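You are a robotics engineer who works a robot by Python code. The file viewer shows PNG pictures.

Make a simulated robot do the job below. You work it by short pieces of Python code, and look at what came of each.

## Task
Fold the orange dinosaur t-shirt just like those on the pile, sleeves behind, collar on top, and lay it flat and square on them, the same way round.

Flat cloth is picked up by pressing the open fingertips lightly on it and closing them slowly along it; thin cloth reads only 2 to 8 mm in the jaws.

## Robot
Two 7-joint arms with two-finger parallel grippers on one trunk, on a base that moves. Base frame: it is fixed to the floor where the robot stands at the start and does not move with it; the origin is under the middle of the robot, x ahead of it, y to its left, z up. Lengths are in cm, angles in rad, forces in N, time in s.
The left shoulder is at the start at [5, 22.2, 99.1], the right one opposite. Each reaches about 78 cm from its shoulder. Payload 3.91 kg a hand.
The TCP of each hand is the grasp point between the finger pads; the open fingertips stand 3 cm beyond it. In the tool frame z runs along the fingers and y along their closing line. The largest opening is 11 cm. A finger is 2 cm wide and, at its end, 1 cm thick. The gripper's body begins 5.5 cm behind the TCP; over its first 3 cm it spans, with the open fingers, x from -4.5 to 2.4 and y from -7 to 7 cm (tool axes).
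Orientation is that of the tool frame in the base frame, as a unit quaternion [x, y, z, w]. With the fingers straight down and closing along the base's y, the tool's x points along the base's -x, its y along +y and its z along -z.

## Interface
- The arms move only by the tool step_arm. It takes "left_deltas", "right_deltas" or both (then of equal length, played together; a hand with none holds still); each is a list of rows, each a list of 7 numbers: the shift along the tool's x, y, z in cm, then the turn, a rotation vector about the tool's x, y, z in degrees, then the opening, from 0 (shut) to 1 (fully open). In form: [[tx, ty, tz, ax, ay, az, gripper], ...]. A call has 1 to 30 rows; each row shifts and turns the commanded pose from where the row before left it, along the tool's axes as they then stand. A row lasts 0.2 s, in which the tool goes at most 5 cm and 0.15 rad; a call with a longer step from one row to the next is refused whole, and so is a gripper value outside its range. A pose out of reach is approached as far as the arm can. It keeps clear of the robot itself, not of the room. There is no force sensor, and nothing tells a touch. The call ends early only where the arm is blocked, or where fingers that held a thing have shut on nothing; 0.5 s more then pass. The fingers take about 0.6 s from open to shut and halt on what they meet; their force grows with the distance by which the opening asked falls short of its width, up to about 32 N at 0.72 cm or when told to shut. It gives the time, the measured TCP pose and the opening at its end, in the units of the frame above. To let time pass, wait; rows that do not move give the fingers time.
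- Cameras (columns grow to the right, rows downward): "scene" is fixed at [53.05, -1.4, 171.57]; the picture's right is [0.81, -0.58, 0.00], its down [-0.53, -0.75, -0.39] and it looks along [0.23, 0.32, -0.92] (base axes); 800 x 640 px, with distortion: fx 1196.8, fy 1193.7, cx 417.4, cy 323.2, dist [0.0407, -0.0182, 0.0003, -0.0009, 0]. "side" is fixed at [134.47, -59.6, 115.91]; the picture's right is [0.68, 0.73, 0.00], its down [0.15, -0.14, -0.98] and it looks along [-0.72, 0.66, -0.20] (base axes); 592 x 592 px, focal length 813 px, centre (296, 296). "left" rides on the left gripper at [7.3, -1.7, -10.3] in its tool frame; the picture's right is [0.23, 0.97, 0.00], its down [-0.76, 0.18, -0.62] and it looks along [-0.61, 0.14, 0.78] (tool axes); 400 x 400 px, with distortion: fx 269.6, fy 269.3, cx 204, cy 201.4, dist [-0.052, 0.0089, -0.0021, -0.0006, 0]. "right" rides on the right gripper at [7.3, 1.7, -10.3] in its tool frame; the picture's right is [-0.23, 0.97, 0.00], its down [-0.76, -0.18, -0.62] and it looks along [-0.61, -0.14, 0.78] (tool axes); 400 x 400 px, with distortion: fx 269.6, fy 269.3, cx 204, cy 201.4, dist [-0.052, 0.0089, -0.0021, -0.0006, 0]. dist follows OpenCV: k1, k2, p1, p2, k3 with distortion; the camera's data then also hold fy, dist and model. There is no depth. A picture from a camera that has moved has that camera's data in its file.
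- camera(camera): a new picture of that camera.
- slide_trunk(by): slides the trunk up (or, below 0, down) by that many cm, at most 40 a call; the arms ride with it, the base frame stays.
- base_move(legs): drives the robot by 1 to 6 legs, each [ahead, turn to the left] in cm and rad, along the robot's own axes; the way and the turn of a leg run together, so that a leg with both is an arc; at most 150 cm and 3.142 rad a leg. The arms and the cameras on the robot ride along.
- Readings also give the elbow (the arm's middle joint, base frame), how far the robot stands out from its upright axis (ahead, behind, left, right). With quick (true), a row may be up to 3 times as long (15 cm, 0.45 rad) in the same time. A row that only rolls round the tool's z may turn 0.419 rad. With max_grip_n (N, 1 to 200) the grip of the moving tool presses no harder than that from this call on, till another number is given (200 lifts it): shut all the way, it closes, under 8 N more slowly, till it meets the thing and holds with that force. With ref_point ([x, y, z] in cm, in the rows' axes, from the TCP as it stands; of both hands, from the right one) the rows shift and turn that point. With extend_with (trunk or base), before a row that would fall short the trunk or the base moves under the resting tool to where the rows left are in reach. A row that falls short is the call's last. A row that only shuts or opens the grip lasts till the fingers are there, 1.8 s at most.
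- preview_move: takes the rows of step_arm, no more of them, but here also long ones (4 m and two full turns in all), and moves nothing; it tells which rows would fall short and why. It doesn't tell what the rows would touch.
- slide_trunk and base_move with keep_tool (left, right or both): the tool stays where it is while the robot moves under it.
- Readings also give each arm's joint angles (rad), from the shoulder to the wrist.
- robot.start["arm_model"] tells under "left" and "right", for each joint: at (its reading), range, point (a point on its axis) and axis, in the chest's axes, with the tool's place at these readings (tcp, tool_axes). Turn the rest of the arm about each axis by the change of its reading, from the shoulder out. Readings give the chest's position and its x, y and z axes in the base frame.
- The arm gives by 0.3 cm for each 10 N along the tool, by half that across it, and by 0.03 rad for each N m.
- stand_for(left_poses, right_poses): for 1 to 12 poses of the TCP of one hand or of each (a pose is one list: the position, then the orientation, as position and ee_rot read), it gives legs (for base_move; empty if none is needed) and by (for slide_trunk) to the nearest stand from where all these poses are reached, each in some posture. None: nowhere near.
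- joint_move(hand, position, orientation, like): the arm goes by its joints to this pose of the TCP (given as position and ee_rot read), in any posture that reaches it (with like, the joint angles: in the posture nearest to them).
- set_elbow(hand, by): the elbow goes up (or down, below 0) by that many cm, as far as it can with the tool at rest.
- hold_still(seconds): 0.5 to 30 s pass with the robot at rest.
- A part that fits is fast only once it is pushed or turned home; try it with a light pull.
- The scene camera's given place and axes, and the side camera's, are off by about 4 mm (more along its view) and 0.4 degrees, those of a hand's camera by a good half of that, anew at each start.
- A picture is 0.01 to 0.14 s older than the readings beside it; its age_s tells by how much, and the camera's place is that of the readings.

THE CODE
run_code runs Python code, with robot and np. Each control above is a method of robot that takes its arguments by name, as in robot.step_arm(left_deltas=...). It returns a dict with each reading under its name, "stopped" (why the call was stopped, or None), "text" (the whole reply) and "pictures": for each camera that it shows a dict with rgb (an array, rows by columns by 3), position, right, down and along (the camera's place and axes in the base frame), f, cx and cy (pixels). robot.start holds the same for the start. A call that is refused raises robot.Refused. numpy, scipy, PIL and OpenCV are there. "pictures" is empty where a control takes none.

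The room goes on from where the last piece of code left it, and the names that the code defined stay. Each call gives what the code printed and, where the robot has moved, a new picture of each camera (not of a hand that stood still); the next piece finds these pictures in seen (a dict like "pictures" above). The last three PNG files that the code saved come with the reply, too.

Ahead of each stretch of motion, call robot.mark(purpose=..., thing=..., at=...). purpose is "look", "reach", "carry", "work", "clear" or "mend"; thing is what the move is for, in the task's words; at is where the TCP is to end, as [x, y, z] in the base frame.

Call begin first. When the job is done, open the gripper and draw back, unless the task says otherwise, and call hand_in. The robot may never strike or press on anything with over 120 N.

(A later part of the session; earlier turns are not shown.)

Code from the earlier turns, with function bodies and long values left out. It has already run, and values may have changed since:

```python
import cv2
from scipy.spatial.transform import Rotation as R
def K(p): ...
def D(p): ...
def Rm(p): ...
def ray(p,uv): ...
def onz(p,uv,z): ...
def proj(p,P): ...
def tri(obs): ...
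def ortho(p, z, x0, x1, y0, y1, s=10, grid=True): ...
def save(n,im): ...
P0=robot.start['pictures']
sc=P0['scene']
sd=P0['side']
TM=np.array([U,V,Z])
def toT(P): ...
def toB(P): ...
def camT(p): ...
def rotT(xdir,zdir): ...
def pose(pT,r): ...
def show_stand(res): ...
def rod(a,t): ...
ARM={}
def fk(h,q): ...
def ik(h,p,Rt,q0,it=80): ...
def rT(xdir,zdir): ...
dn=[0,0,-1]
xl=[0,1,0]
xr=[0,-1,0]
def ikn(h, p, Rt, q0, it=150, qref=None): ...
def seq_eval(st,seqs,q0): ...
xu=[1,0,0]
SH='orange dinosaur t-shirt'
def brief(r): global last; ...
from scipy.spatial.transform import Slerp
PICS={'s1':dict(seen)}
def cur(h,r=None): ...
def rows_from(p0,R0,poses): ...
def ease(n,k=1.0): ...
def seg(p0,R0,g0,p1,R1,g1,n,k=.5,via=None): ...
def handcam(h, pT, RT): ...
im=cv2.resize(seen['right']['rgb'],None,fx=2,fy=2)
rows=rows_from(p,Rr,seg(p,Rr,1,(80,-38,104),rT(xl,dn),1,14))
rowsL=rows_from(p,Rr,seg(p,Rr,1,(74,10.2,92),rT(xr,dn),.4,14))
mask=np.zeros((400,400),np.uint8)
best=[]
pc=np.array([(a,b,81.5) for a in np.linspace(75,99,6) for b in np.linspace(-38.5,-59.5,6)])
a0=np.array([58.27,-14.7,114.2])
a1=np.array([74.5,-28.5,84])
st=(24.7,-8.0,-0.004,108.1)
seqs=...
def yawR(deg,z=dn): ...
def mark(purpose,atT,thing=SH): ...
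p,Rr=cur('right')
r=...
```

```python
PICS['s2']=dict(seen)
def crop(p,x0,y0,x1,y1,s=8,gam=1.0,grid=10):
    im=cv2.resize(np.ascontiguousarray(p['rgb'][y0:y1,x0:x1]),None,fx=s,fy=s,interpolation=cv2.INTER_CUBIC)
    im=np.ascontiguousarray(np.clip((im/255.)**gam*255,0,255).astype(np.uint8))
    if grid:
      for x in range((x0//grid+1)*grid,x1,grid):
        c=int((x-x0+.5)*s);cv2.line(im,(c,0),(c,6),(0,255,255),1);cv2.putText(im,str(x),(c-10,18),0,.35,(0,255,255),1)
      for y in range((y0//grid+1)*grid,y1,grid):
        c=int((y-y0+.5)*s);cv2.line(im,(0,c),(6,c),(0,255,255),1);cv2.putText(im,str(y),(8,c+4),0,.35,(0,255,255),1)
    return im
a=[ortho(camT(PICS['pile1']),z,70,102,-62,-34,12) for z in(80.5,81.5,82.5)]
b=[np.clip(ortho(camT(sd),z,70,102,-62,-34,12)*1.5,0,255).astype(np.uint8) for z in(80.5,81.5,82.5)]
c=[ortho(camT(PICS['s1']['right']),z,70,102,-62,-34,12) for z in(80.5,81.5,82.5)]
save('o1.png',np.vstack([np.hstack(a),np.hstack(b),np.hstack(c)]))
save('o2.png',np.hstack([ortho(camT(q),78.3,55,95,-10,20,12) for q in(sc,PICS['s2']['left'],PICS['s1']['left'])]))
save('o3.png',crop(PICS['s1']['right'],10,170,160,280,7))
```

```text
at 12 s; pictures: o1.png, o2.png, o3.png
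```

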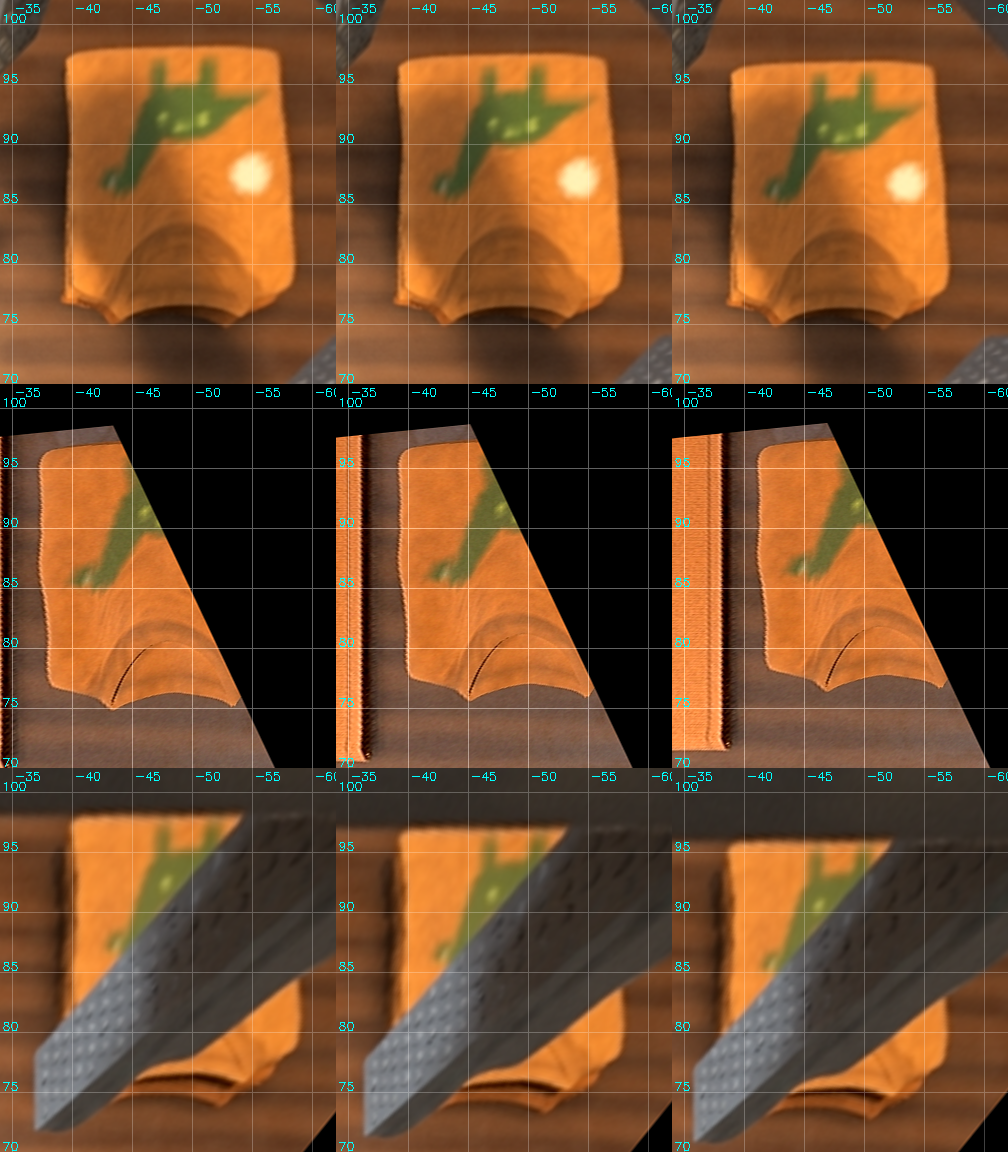

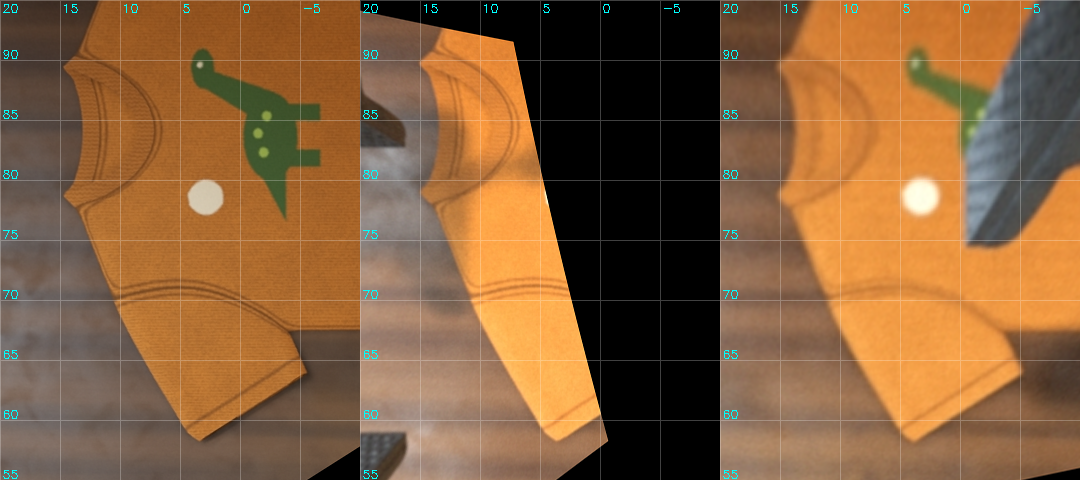

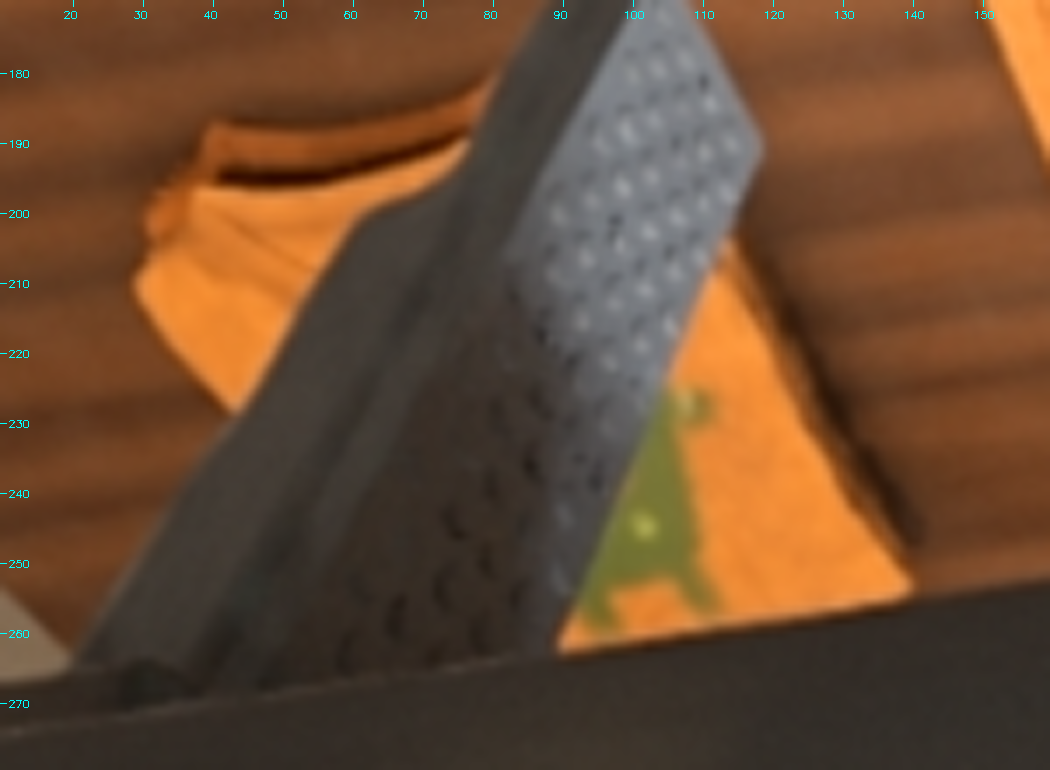

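```python
save('o1.png',np.hstack([crop(P0['left'],295,100,345,150,10),crop(PICS['s1']['left'],252,5,302,55,10)]))
print(tri([(camT(P0['left']),(317.5,120.5)),(camT(PICS['s1']['left']),(277,28))]))
# table texture agreement between views for several heights
from scipy.ndimage import gaussian_filter as gf
def tex(p,z,box):
    g=ortho(camT(p),z,*box,5,False).astype(float).sum(2);g=np.log(g+10);return gf(g,1.2)-gf(g,7)
def ncc(a,b): a=a-a.mean();b=b-b.mean();return (a*b).sum()/np.sqrt((a*a).sum()*(b*b).sum())
for nm,pa,pb,box in[('r1-r2',PICS['s1']['right'],PICS['pile1'],(62,92,-37,-31.5)),('l0-l1',P0['left'],PICS['s1']['left'],(54,70,14,24)),('l1-l2',PICS['s1']['left'],PICS['s2']['left'],(64,78,15,24))]:
    print(nm,[(z,round(ncc(tex(pa,z,box),tex(pb,z,box)),2)) for z in np.round(np.arange(76.5,79.1,.25),2).tolist()])
for nm,pa,pb,box in[('shirt l1-l2',PICS['s1']['left'],PICS['s2']['left'],(60,91,7,14)),('shirt l0-l2',P0['left'],PICS['s2']['left'],(57,74,2,13))]:
    print(nm,[(z,round(ncc(tex(pa,z,box),tex(pb,z,box)),2)) for z in np.round(np.arange(77,79.6,.25),2).tolist()])
save('o2.png',np.hstack([ortho(camT(q),78.3,60,105,-40,-15,14) for q in(sc,PICS['s1']['right'],PICS['pile1'])]))
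save('o3.png',crop(sd,295,455,400,520,10,.7))
```

```text
(array([51.44298677, 27.94888919, 78.25790933]), [np.float64(0.04), np.float64(0.04)])
r1-r2 [(76.5, np.float64(0.19)), (76.75, np.float64(0.2)), (77.0, np.float64(0.21)), (77.25, np.float64(0.22)), (77.5, np.float64(0.22)), (77.75, np.float64(0.23)), (78.0, np.float64(0.22)), (78.25, np.float64(0.21)), (78.5, np.float64(0.2)), (78.75, np.float64(0.19)), (79.0, np.float64(0.17))]
l0-l1 [(76.5, np.float64(0.5)), (76.75, np.float64(0.6)), (77.0, np.float64(0.7)), (77.25, np.float64(0.78)), (77.5, np.float64(0.85)), (77.75, np.float64(0.9)), (78.0, np.float64(0.92)), (78.25, np.float64(0.91)), (78.5, np.float64(0.88)), (78.75, np.float64(0.82)), (79.0, np.float64(0.71))]
l1-l2 [(76.5, np.float64(0.25)), (76.75, np.float64(0.39)), (77.0, np.float64(0.52)), (77.25, np.float64(0.62)), (77.5, np.float64(0.68)), (77.75, np.float64(0.71)), (78.0, np.float64(0.7)), (78.25, np.float64(0.65)), (78.5, np.float64(0.58)), (78.75, np.float64(0.47)), (79.0, np.float64(0.35))]
shirt l1-l2 [(77.0, np.float64(0.54)), (77.25, np.float64(0.65)), (77.5, np.float64(0.73)), (77.75, np.float64(0.77)), (78.0, np.float64(0.76)), (78.25, np.float64(0.7)), (78.5, np.float64(0.61)), (78.75, np.float64(0.5)), (79.0, np.float64(0.39)), (79.25, np.float64(0.28)), (79.5, np.float64(0.15))]
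shirt l0-l2 [(77.0, np.float64(0.06)), (77.25, np.float64(0.11)), (77.5, np.float64(0.15)), (77.75, np.float64(0.18)), (78.0, np.float64(0.19)), (78.25, np.float64(0.18)), (78.5, np.float64(0.15)), (78.75, np.float64(0.11)), (79.0, np.float64(0.06)), (79.25, np.float64(0.02)), (79.5, np.float64(-0.01))]
at 12 s; pictures: o1.png, o2.png, o3.png
```

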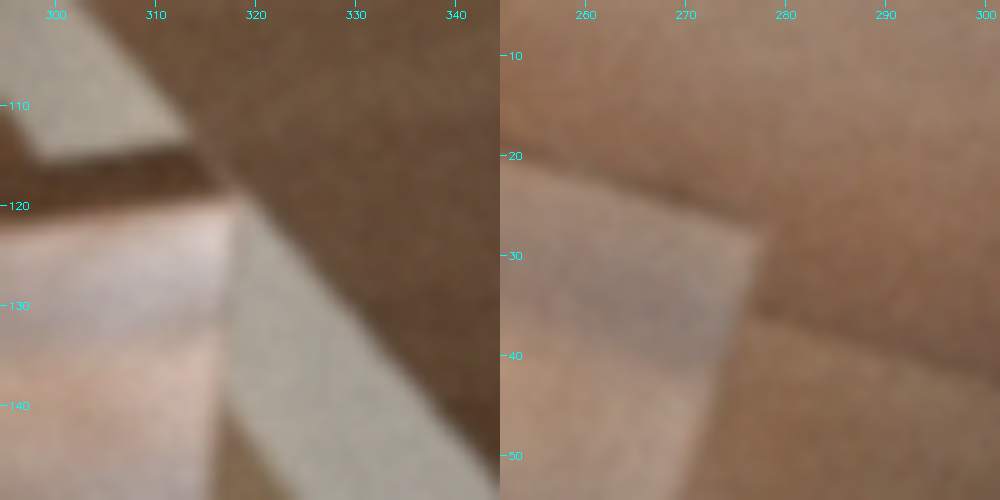

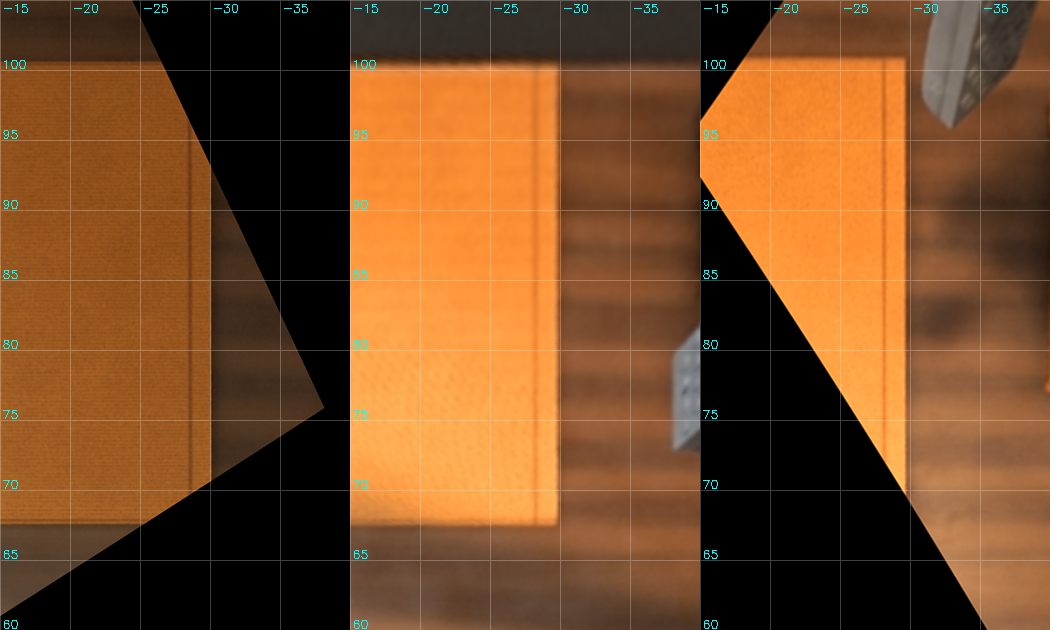

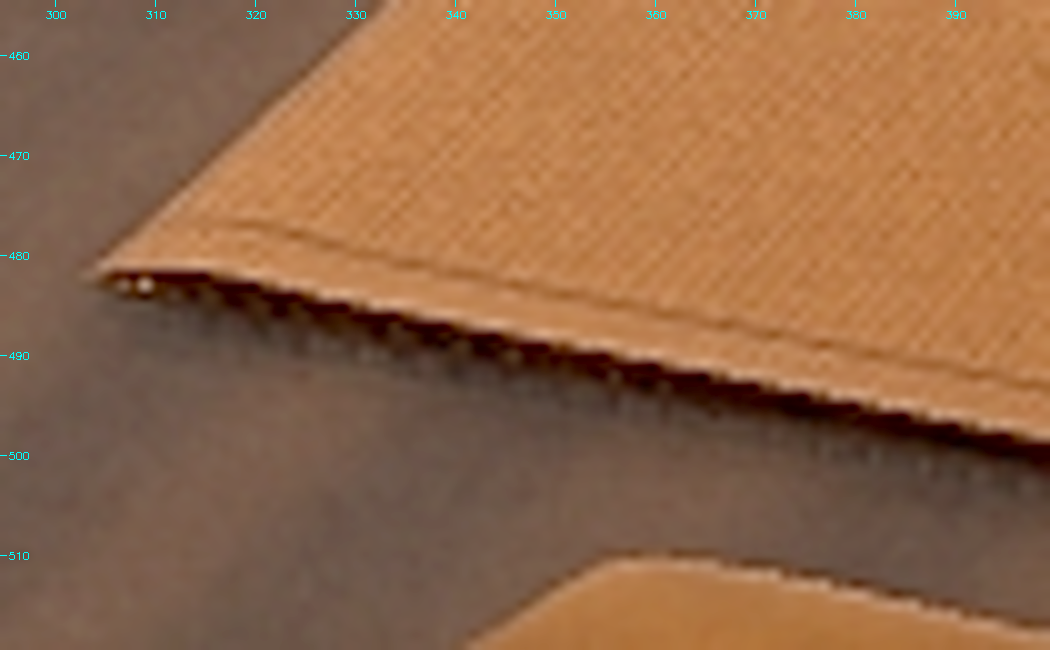

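```python
CMD={}
def play(L=None,Rg=None,start=None,**kw):
    args={}
    for h,ps in(('left',L),('right',Rg)):
        if ps is None: continue
        p,Rr=CMD[h] if (start=='cmd' and h in CMD) else cur(h)
        args[h+'_deltas']=rows_from(p,Rr,ps)
    r=robot.step_arm(**args,**kw)
    for h,ps in(('left',L),('right',Rg)):
        if ps is not None: CMD[h]=(np.array(ps[-1][0],float),ps[-1][1])
    brief(r);return r
def prev(L=None,Rg=None):
    args={h+'_deltas':rows_from(*cur(h),ps) for h,ps in(('left',L),('right',Rg)) if ps is not None}
    t=robot.preview_move(**args)['text'];print('preview:',t);return t
G5=5/11
RL=yawR(-90);RR=yawR(90)
pl,Rl=cur('left');pr,Rr=cur('right')
L=seg(pl,Rl,1,(75.3,10.8,82.0),RL,G5,12,.8,via=(75.3,10.8,89))
Rg=seg(pr,Rr,1,(75.3,-28.3,82.0),RR,G5,12,.8,via=(75.3,-28.3,96))
mark('reach',(75.3,-28.3,80.8))
r=play(L,Rg)
```

```text
stopped None t 14.9
left T [75.3  10.75 82.02] x [ 0. -1. -0.] z [ 0.  0. -1.] open 4.89 q [1.642, 0.607, -1.918, 1.47, -1.478, 1.274, -0.733] elb [ 55.  30. 109.]
right T [ 75.38 -28.36  81.98] x [-0.  1.  0.] z [ 0.  0. -1.] open 4.91 q [1.801, 0.59, -2.176, 1.473, -1.311, 1.126, -0.805] elb [ 55. -45. 113.]
base T [24.7 -8. ] -0.002 chest [25.98, 2.06, 108.12] out [56.0, 29.0, 45.0, 45.0]
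at 15 s; pictures: scene, right, left, side
```

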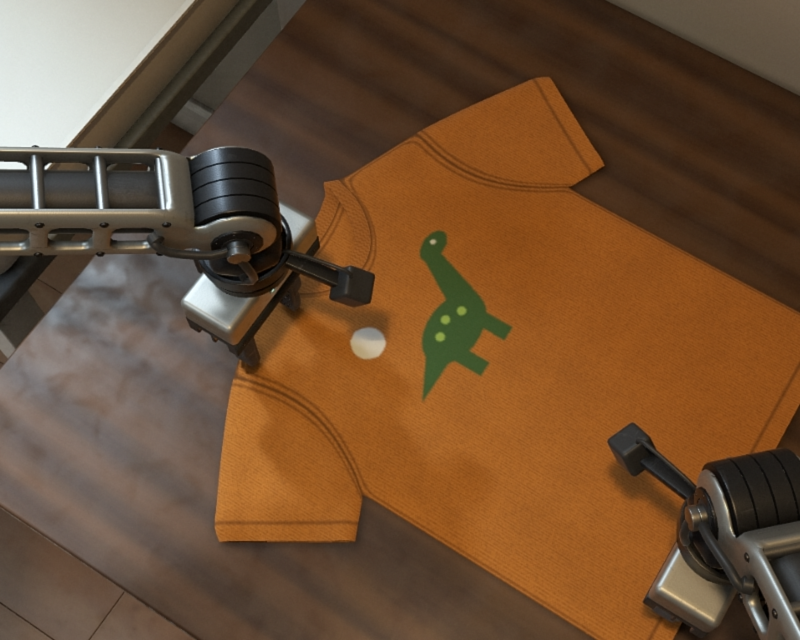

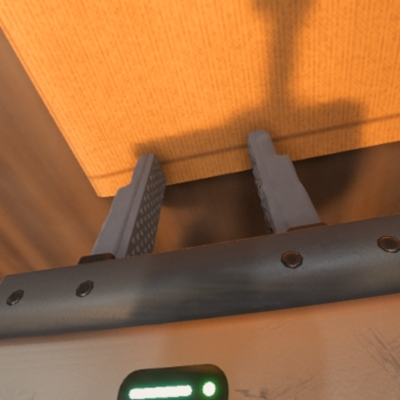

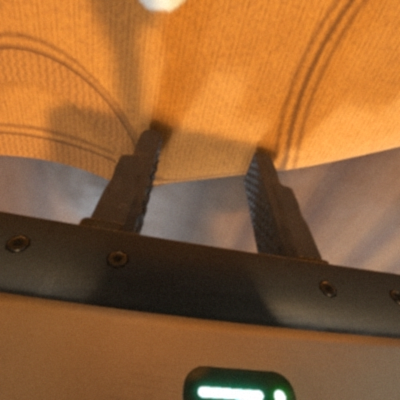

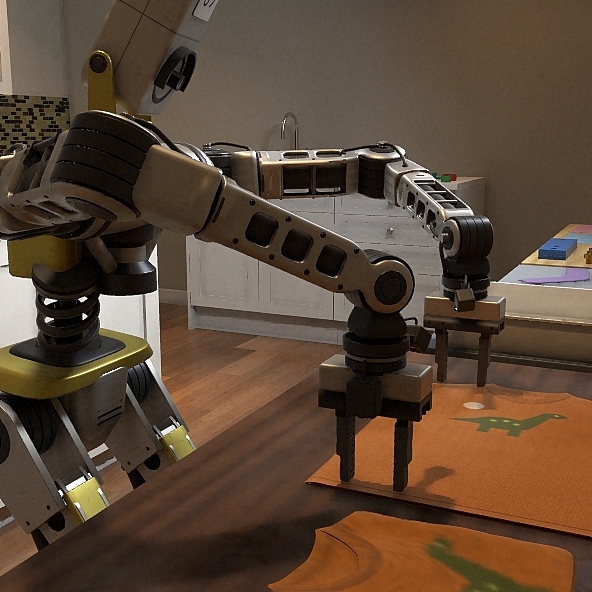

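```python
PICS['hover']=dict(seen)
def zoom(pics,name='o1.png'):
    save(name,np.hstack([crop(pics['left'],100,70,320,230,3,1,0),crop(pics['right'],90,70,310,230,3,1,0)]))
pl,Rl=cur('left');pr,Rr=cur('right')
r=play(seg(pl,Rl,G5,(75.3,10.8,80.65),RL,G5,4,.8),seg(pr,Rr,G5,(75.3,-28.3,80.65),RR,G5,4,.8))
pp={c:robot.camera(camera=c)['pictures'][c] for c in('left','right','side')}
zoom(pp);save('o2.png',crop(pp['side'],295,440,430,520,8,.7))
```

```text
stopped None t 16.0
left T [75.25 10.78 81.21] x [-0. -1.  0.] z [ 0. -0. -1.] open 4.89 q [1.623, 0.604, -1.92, 1.459, -1.491, 1.257, -0.742] elb [ 55.  30. 109.]
right T [ 75.37 -28.33  81.24] x [ 0.  1. -0.] z [ 0. -0. -1.] open 4.91 q [1.782, 0.581, -2.178, 1.463, -1.321, 1.114, -0.796] elb [ 55. -45. 112.]
base T [24.7 -8. ] -0.004 chest [25.84, 2.0, 108.16] out [56.0, 29.0, 45.0, 45.0]
at 16 s; pictures: scene, right, left, side, o1.png, o2.png
```

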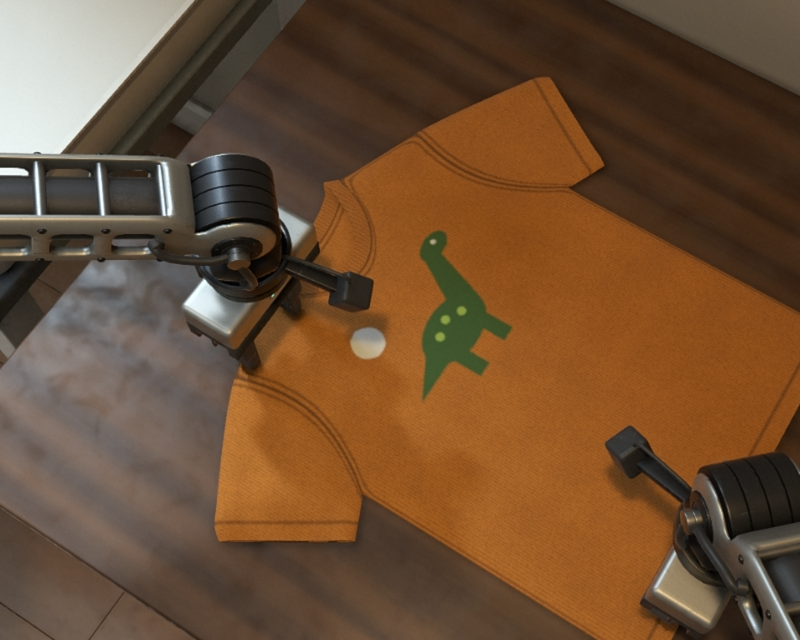

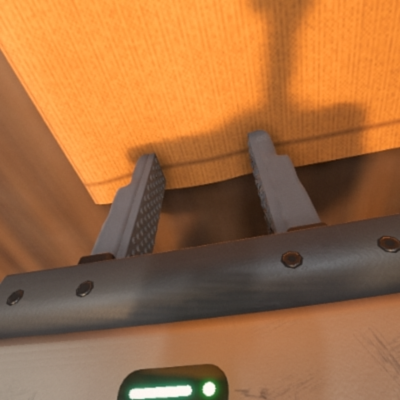

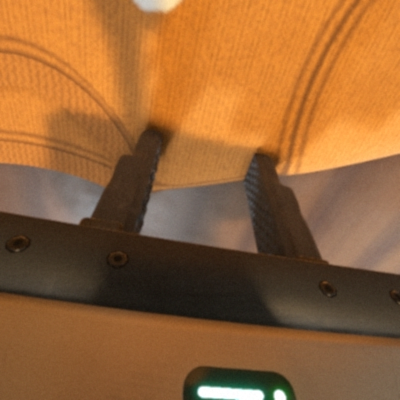

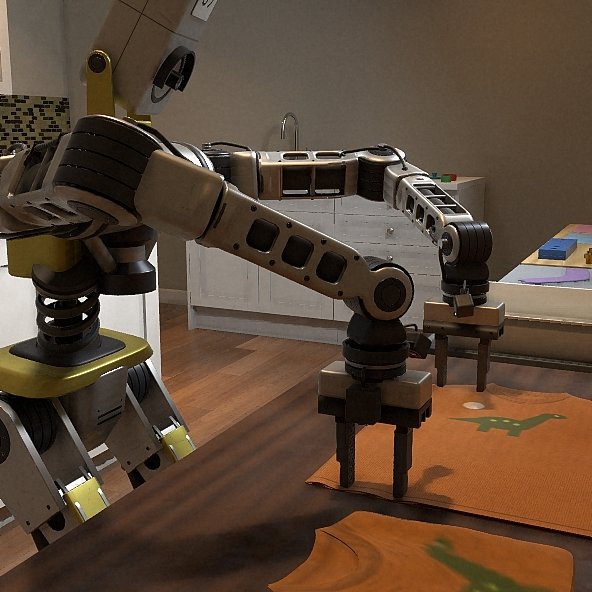

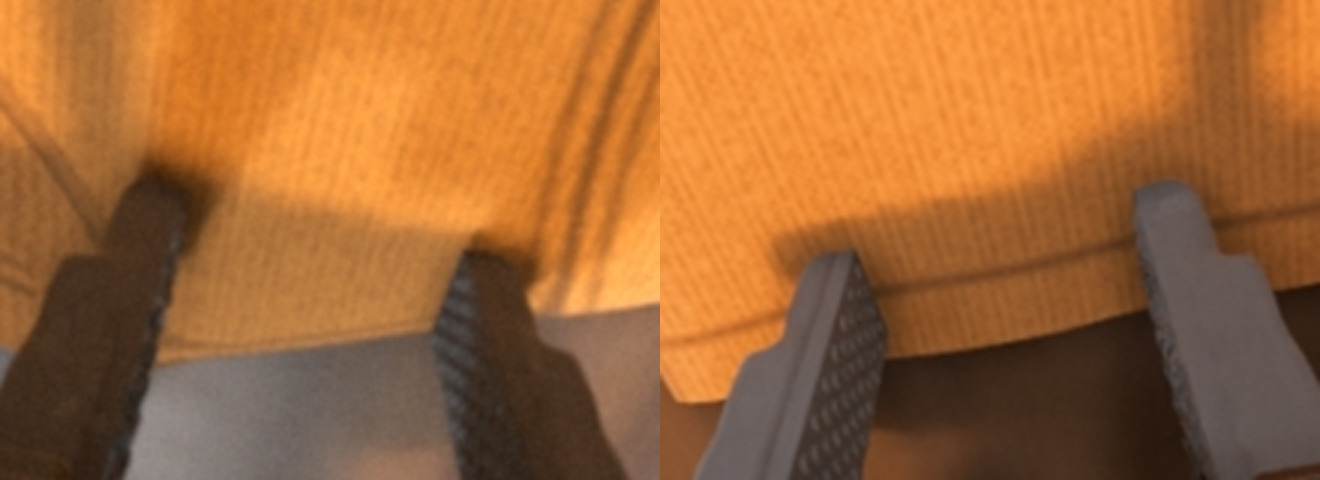

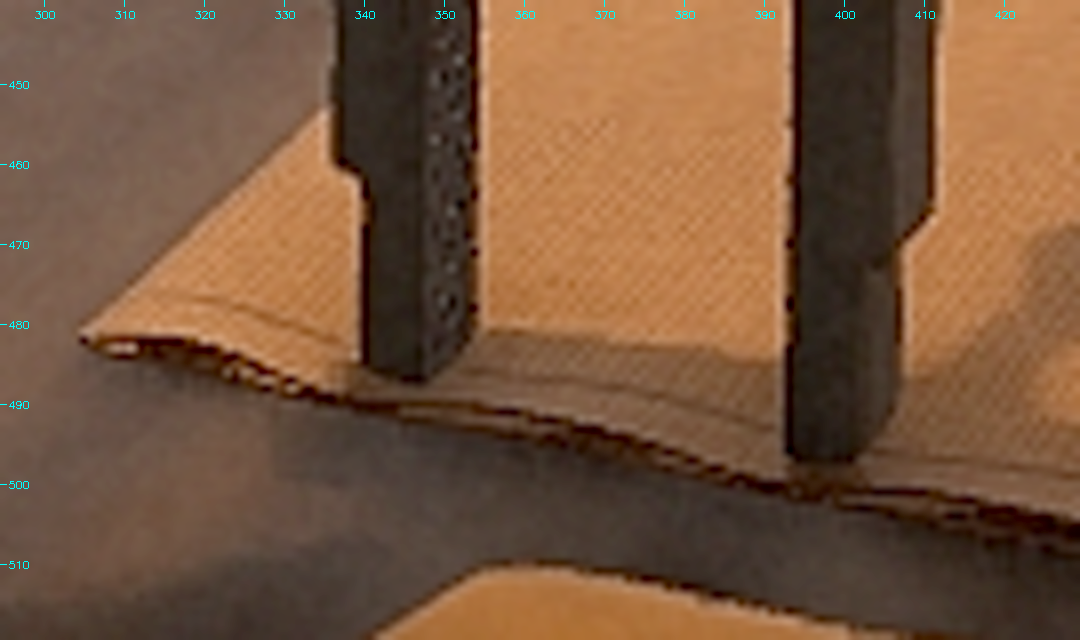

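```python
r=play([((75.3,10.8,80.95),RL,G5)],[((75.3,-28.3,80.95),RR,G5)],start='cmd')
```

```text
stopped None t 16.5
left T [75.26 10.77 81.22] x [-0. -1.  0.] z [ 0. -0. -1.] open 4.89 q [1.625, 0.606, -1.92, 1.461, -1.489, 1.26, -0.742] elb [ 55.  30. 109.]
right T [ 75.37 -28.32  81.26] x [ 0.  1. -0.] z [ 0. -0. -1.] open 4.91 q [1.784, 0.581, -2.178, 1.464, -1.323, 1.115, -0.794] elb [ 55. -45. 112.]
base T [24.7 -8. ] -0.002 chest [25.9, 2.03, 108.11] out [56.0, 29.0, 45.0, 45.0]
at 17 s; pictures: scene, side
```

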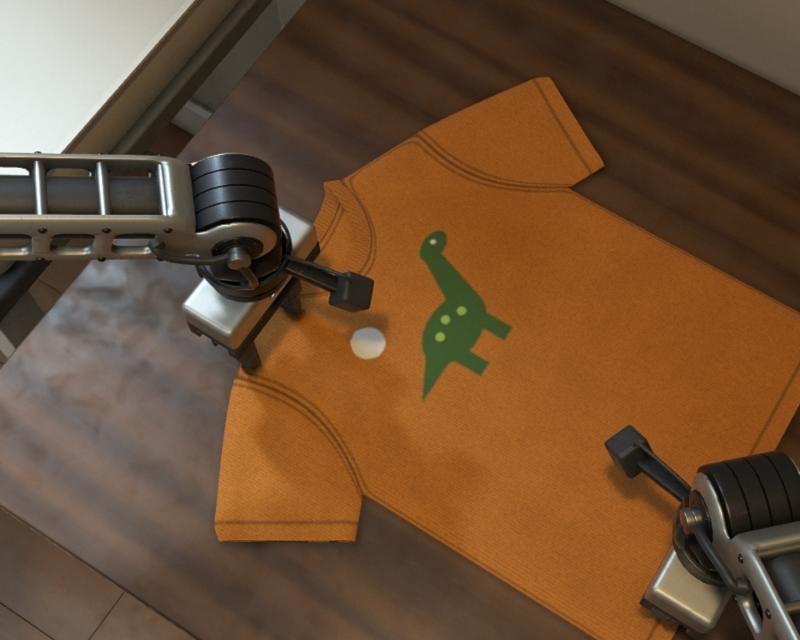

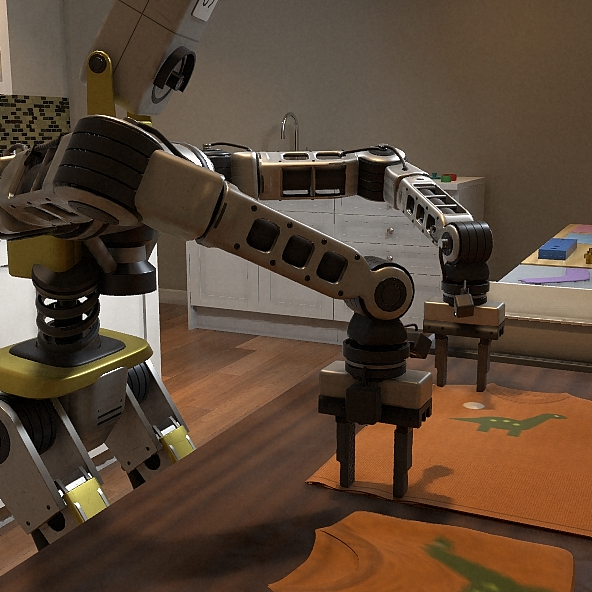

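```python
mark('work',(75.3,-28.3,81.2))
gs=list(np.linspace(G5,0,11)[1:])+[0]
r=play([((75.3,10.8,81.03),RL,g) for g in gs],[((75.3,-28.3,81.05),RR,g) for g in gs],start='cmd')
pp={c:robot.camera(camera=c)['pictures'][c] for c in('left','right','side','scene')}
zoom(pp);save('o2.png',crop(pp['side'],295,440,430,520,8,.7))
```

```text
stopped None t 24.3
left T [75.23 10.79 81.25] x [-0.   -1.    0.01] z [ 0.01 -0.01 -1.  ] open 0.49 q [1.625, 0.614, -1.916, 1.473, -1.492, 1.25, -0.738] elb [ 55.  30. 109.]
right T [ 75.34 -28.24  81.28] x [ 0.01  1.   -0.  ] z [ 0. -0. -1.] open 0.51 q [1.784, 0.581, -2.176, 1.468, -1.323, 1.115, -0.789] elb [ 55. -45. 112.]
base T [24.7 -8. ] -0.002 chest [25.92, 2.04, 108.12] out [56.0, 29.0, 45.0, 45.0]
at 24 s; pictures: scene, right, left, side, o1.png, o2.png
```

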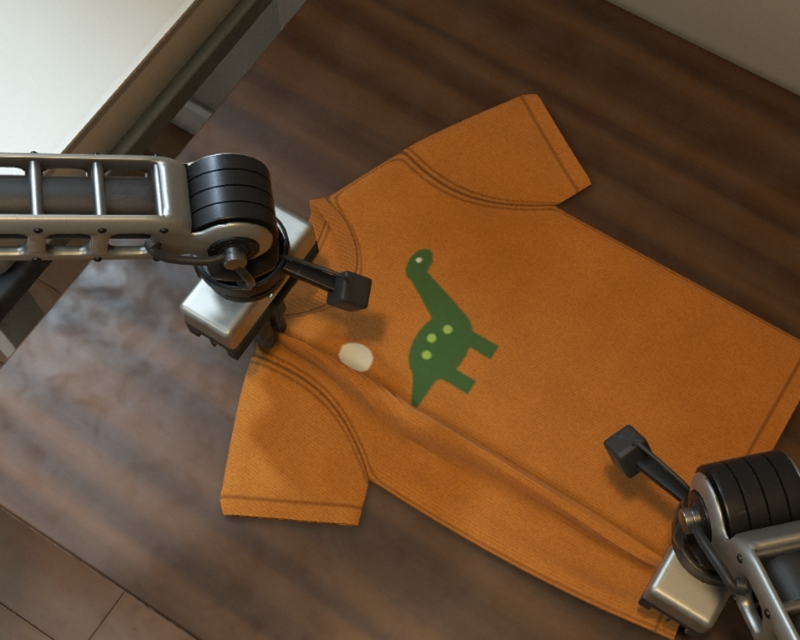

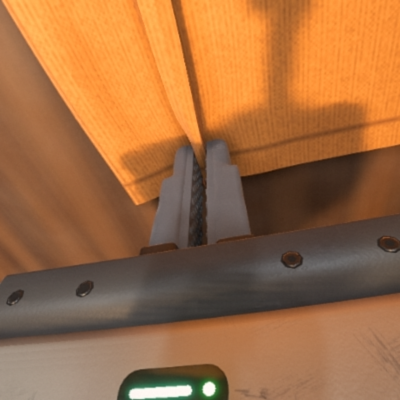

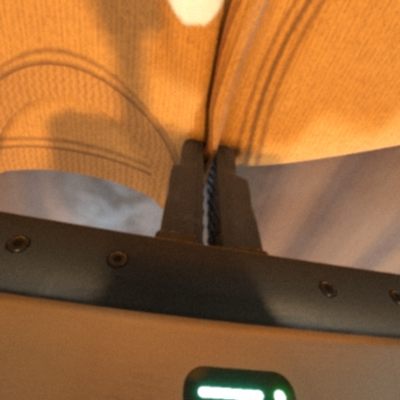

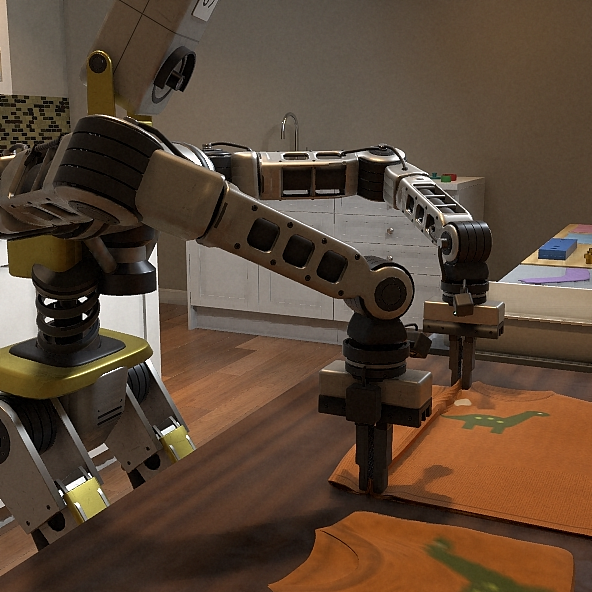

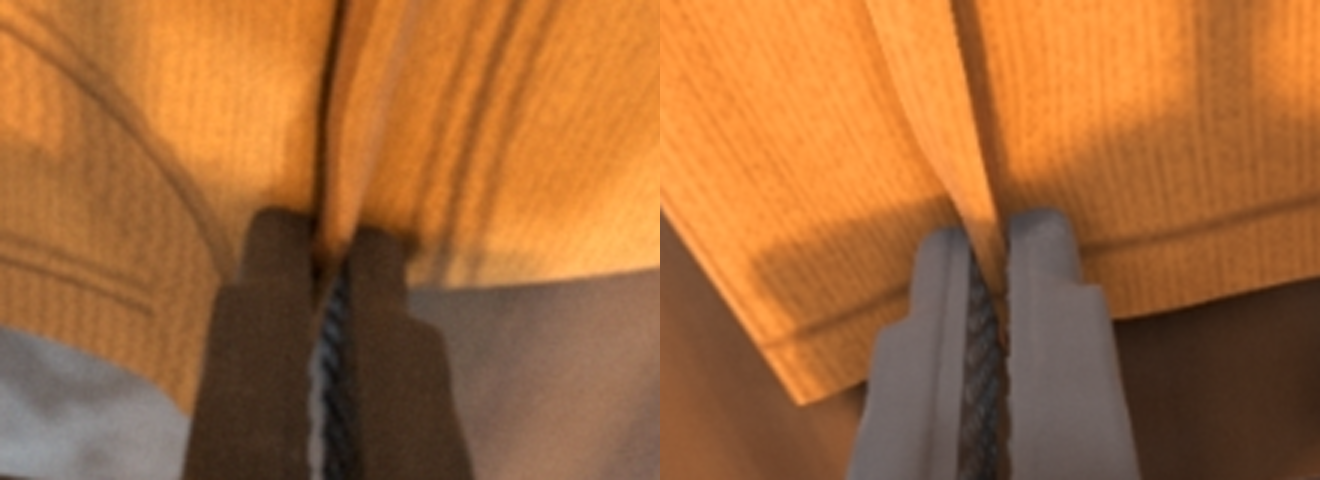

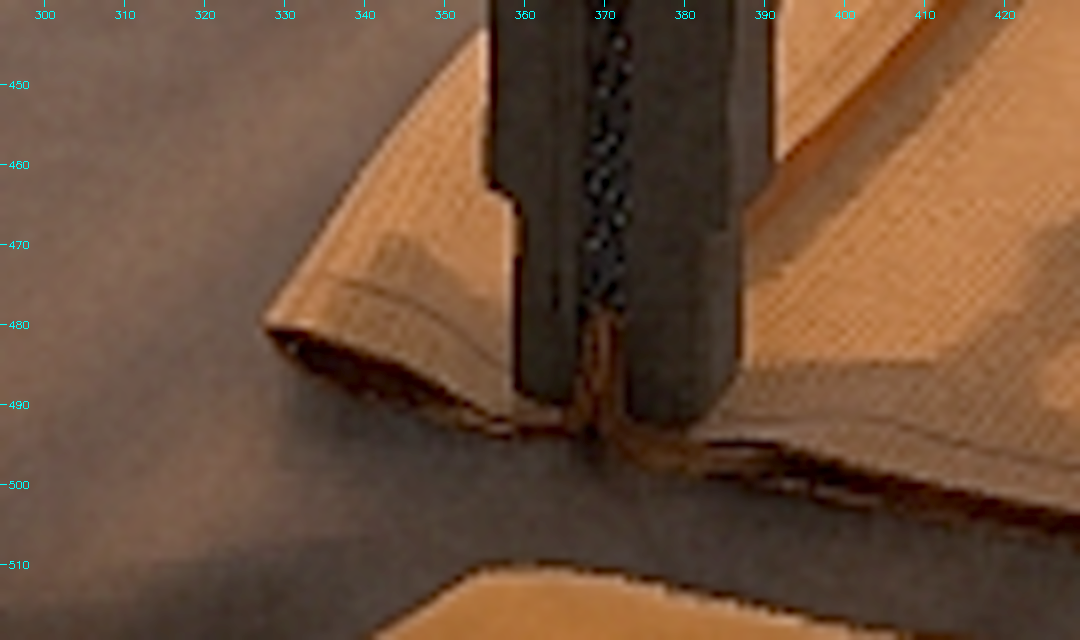

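```python
mark('work',(81,-28.5,100.2))
L=seg(CMD['left'][0],RL,0,(81,11.0,100.2),RL,0,12,.8,via=(76,11,90))
Rg=seg(CMD['right'][0],RR,0,(81,-28.5,100.2),RR,0,12,.8,via=(76,-28.5,90))
r=play(L,Rg,start='cmd')
def shots(cs=('left','right','side','scene')): return {c:robot.camera(camera=c)['pictures'][c] for c in cs}
pp=shots();save('o1.png',crop(pp['side'],280,230,592,560,3,.7,0))
```

```text
stopped None t 27.2
left T [ 80.94  11.07 100.25] x [-0. -1.  0.] z [ 0. -0. -1.] open 0.46 q [1.89, 0.452, -1.782, 1.072, -1.285, 1.649, -0.977] elb [ 56.  26. 116.]
right T [ 81.02 -28.4  100.26] x [ 0.01  1.   -0.  ] z [ 0. -0. -1.] open 0.46 q [2.012, 0.449, -2.032, 1.077, -1.108, 1.545, -1.033] elb [ 55. -41. 119.]
base T [24.7 -8. ] -0.002 chest [25.98, 2.07, 108.15] out [62.0, 29.0, 40.0, 41.0]
at 28 s; pictures: scene, right, left, side, o1.png
```

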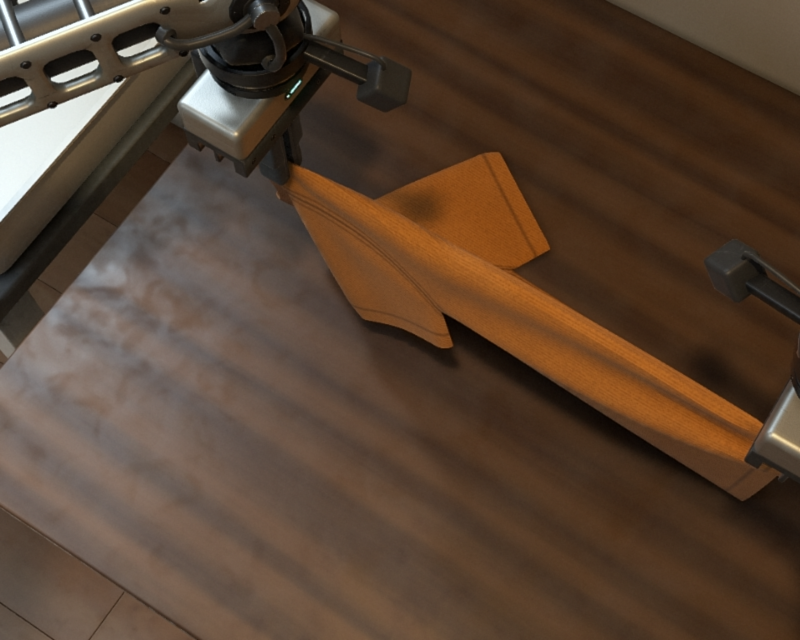

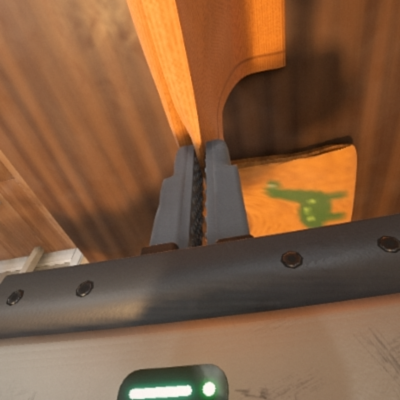

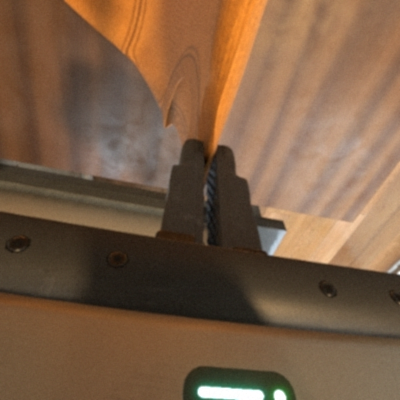

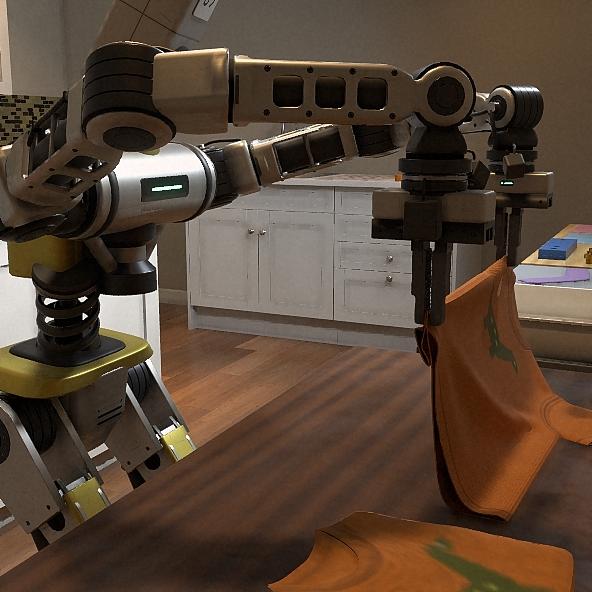

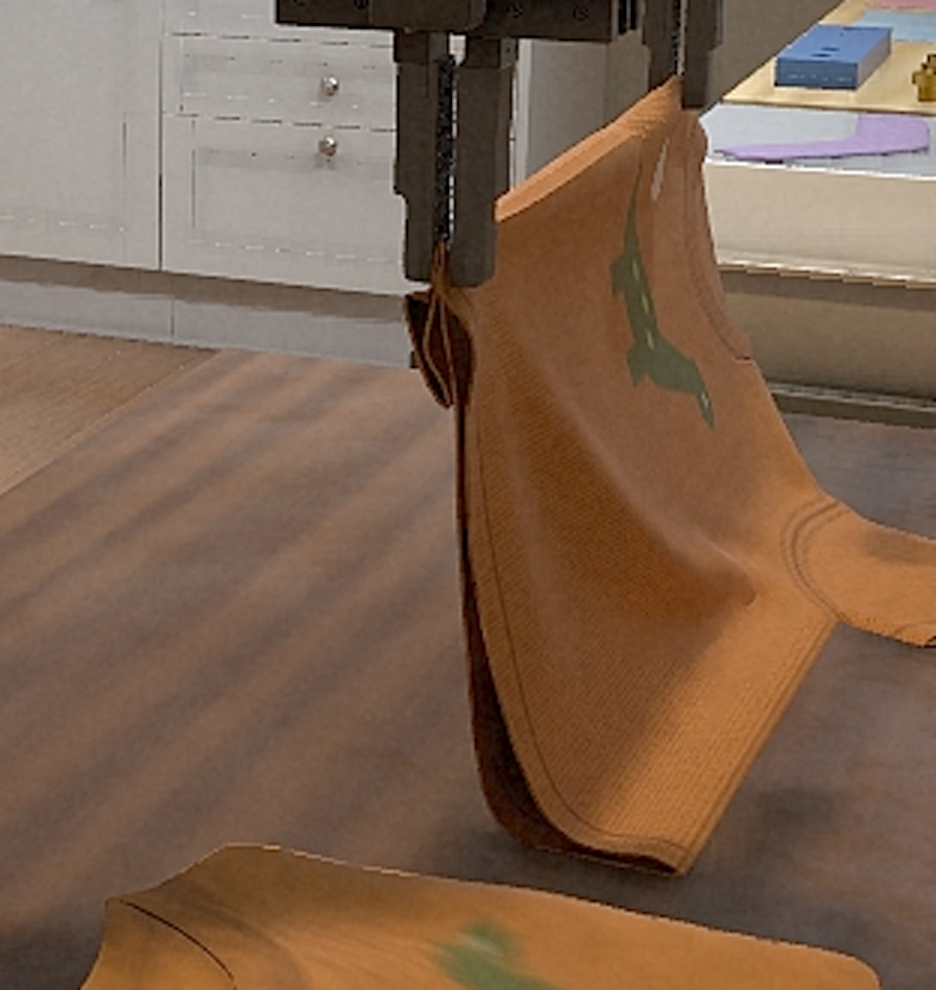

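```python
from scipy.interpolate import PchipInterpolator
ZT=78.0
def tiltR(yaw,tdeg): # fingers lean toward +u by tdeg
    return rod([0,1,0],-np.radians(tdeg))@yawR(yaw)
def tippose(u,v,h,yaw,t,g):
    Rr=tiltR(yaw,t);return (np.array([u,v,ZT+h])-3*Rr[:,2],Rr,g)
def curve(keys,n,k=.6):
    keys=np.array(keys,float);s=np.r_[0,np.cumsum(np.linalg.norm(np.diff(keys[:,:2],axis=0),axis=1))];s/=s[-1]
    return PchipInterpolator(s,keys)(np.clip(ease(n,k),0,1))
path=curve([(81,19.2,0),(79,15.9,2),(72.5,10.6,10),(66.5,6.0,18),(63,3.4,20),(60,1.3,20)],18)
L=[tippose(u,11.0,h,-90,t,0) for u,h,t in path];Rg=[tippose(u,-28.5,h,90,t,0) for u,h,t in path]
print(L[-1]);t=prev(L,Rg)
if 'every row' in t:
    mark('work',Rg[-1][0]);r=play(L,Rg,start='cmd')
    pp=shots();save('o1.png',crop(pp['side'],180,330,560,540,3,.7,0));save('o2.png',ortho(camT(pp['scene']),78.6,45,105,-35,25,14))
```

```text
(array([58.97393957, 11.        , 82.11907786]), array([[ 5.75395780e-17, -9.39692621e-01,  3.42020143e-01],
       [-1.00000000e+00, -6.12323400e-17,  0.00000000e+00],
       [ 2.09426937e-17, -3.42020143e-01, -9.39692621e-01]]), 0)
preview: every row is in reach
stopped None t 31.8
left T [58.95 11.12 82.11] x [-0.01 -1.    0.  ] z [ 0.34 -0.01 -0.94] open 0.46 q [1.686, 0.979, -2.068, 2.423, -2.199, 1.239, 0.003] elb [ 48.  38. 109.]
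right T [ 59.02 -28.34  82.11] x [ 0.01  1.   -0.  ] z [ 0.34 -0.   -0.94] open 0.46 q [1.787, 1.016, -2.185, 2.429, -2.203, 1.185, 0.0] elb [ 47. -54. 111.]
base T [24.7 -8. ] -0.002 chest [25.98, 2.06, 108.18] out [38.0, 29.0, 53.0, 53.0]
at 32 s; pictures: scene, right, left, side, o1.png, o2.png
```

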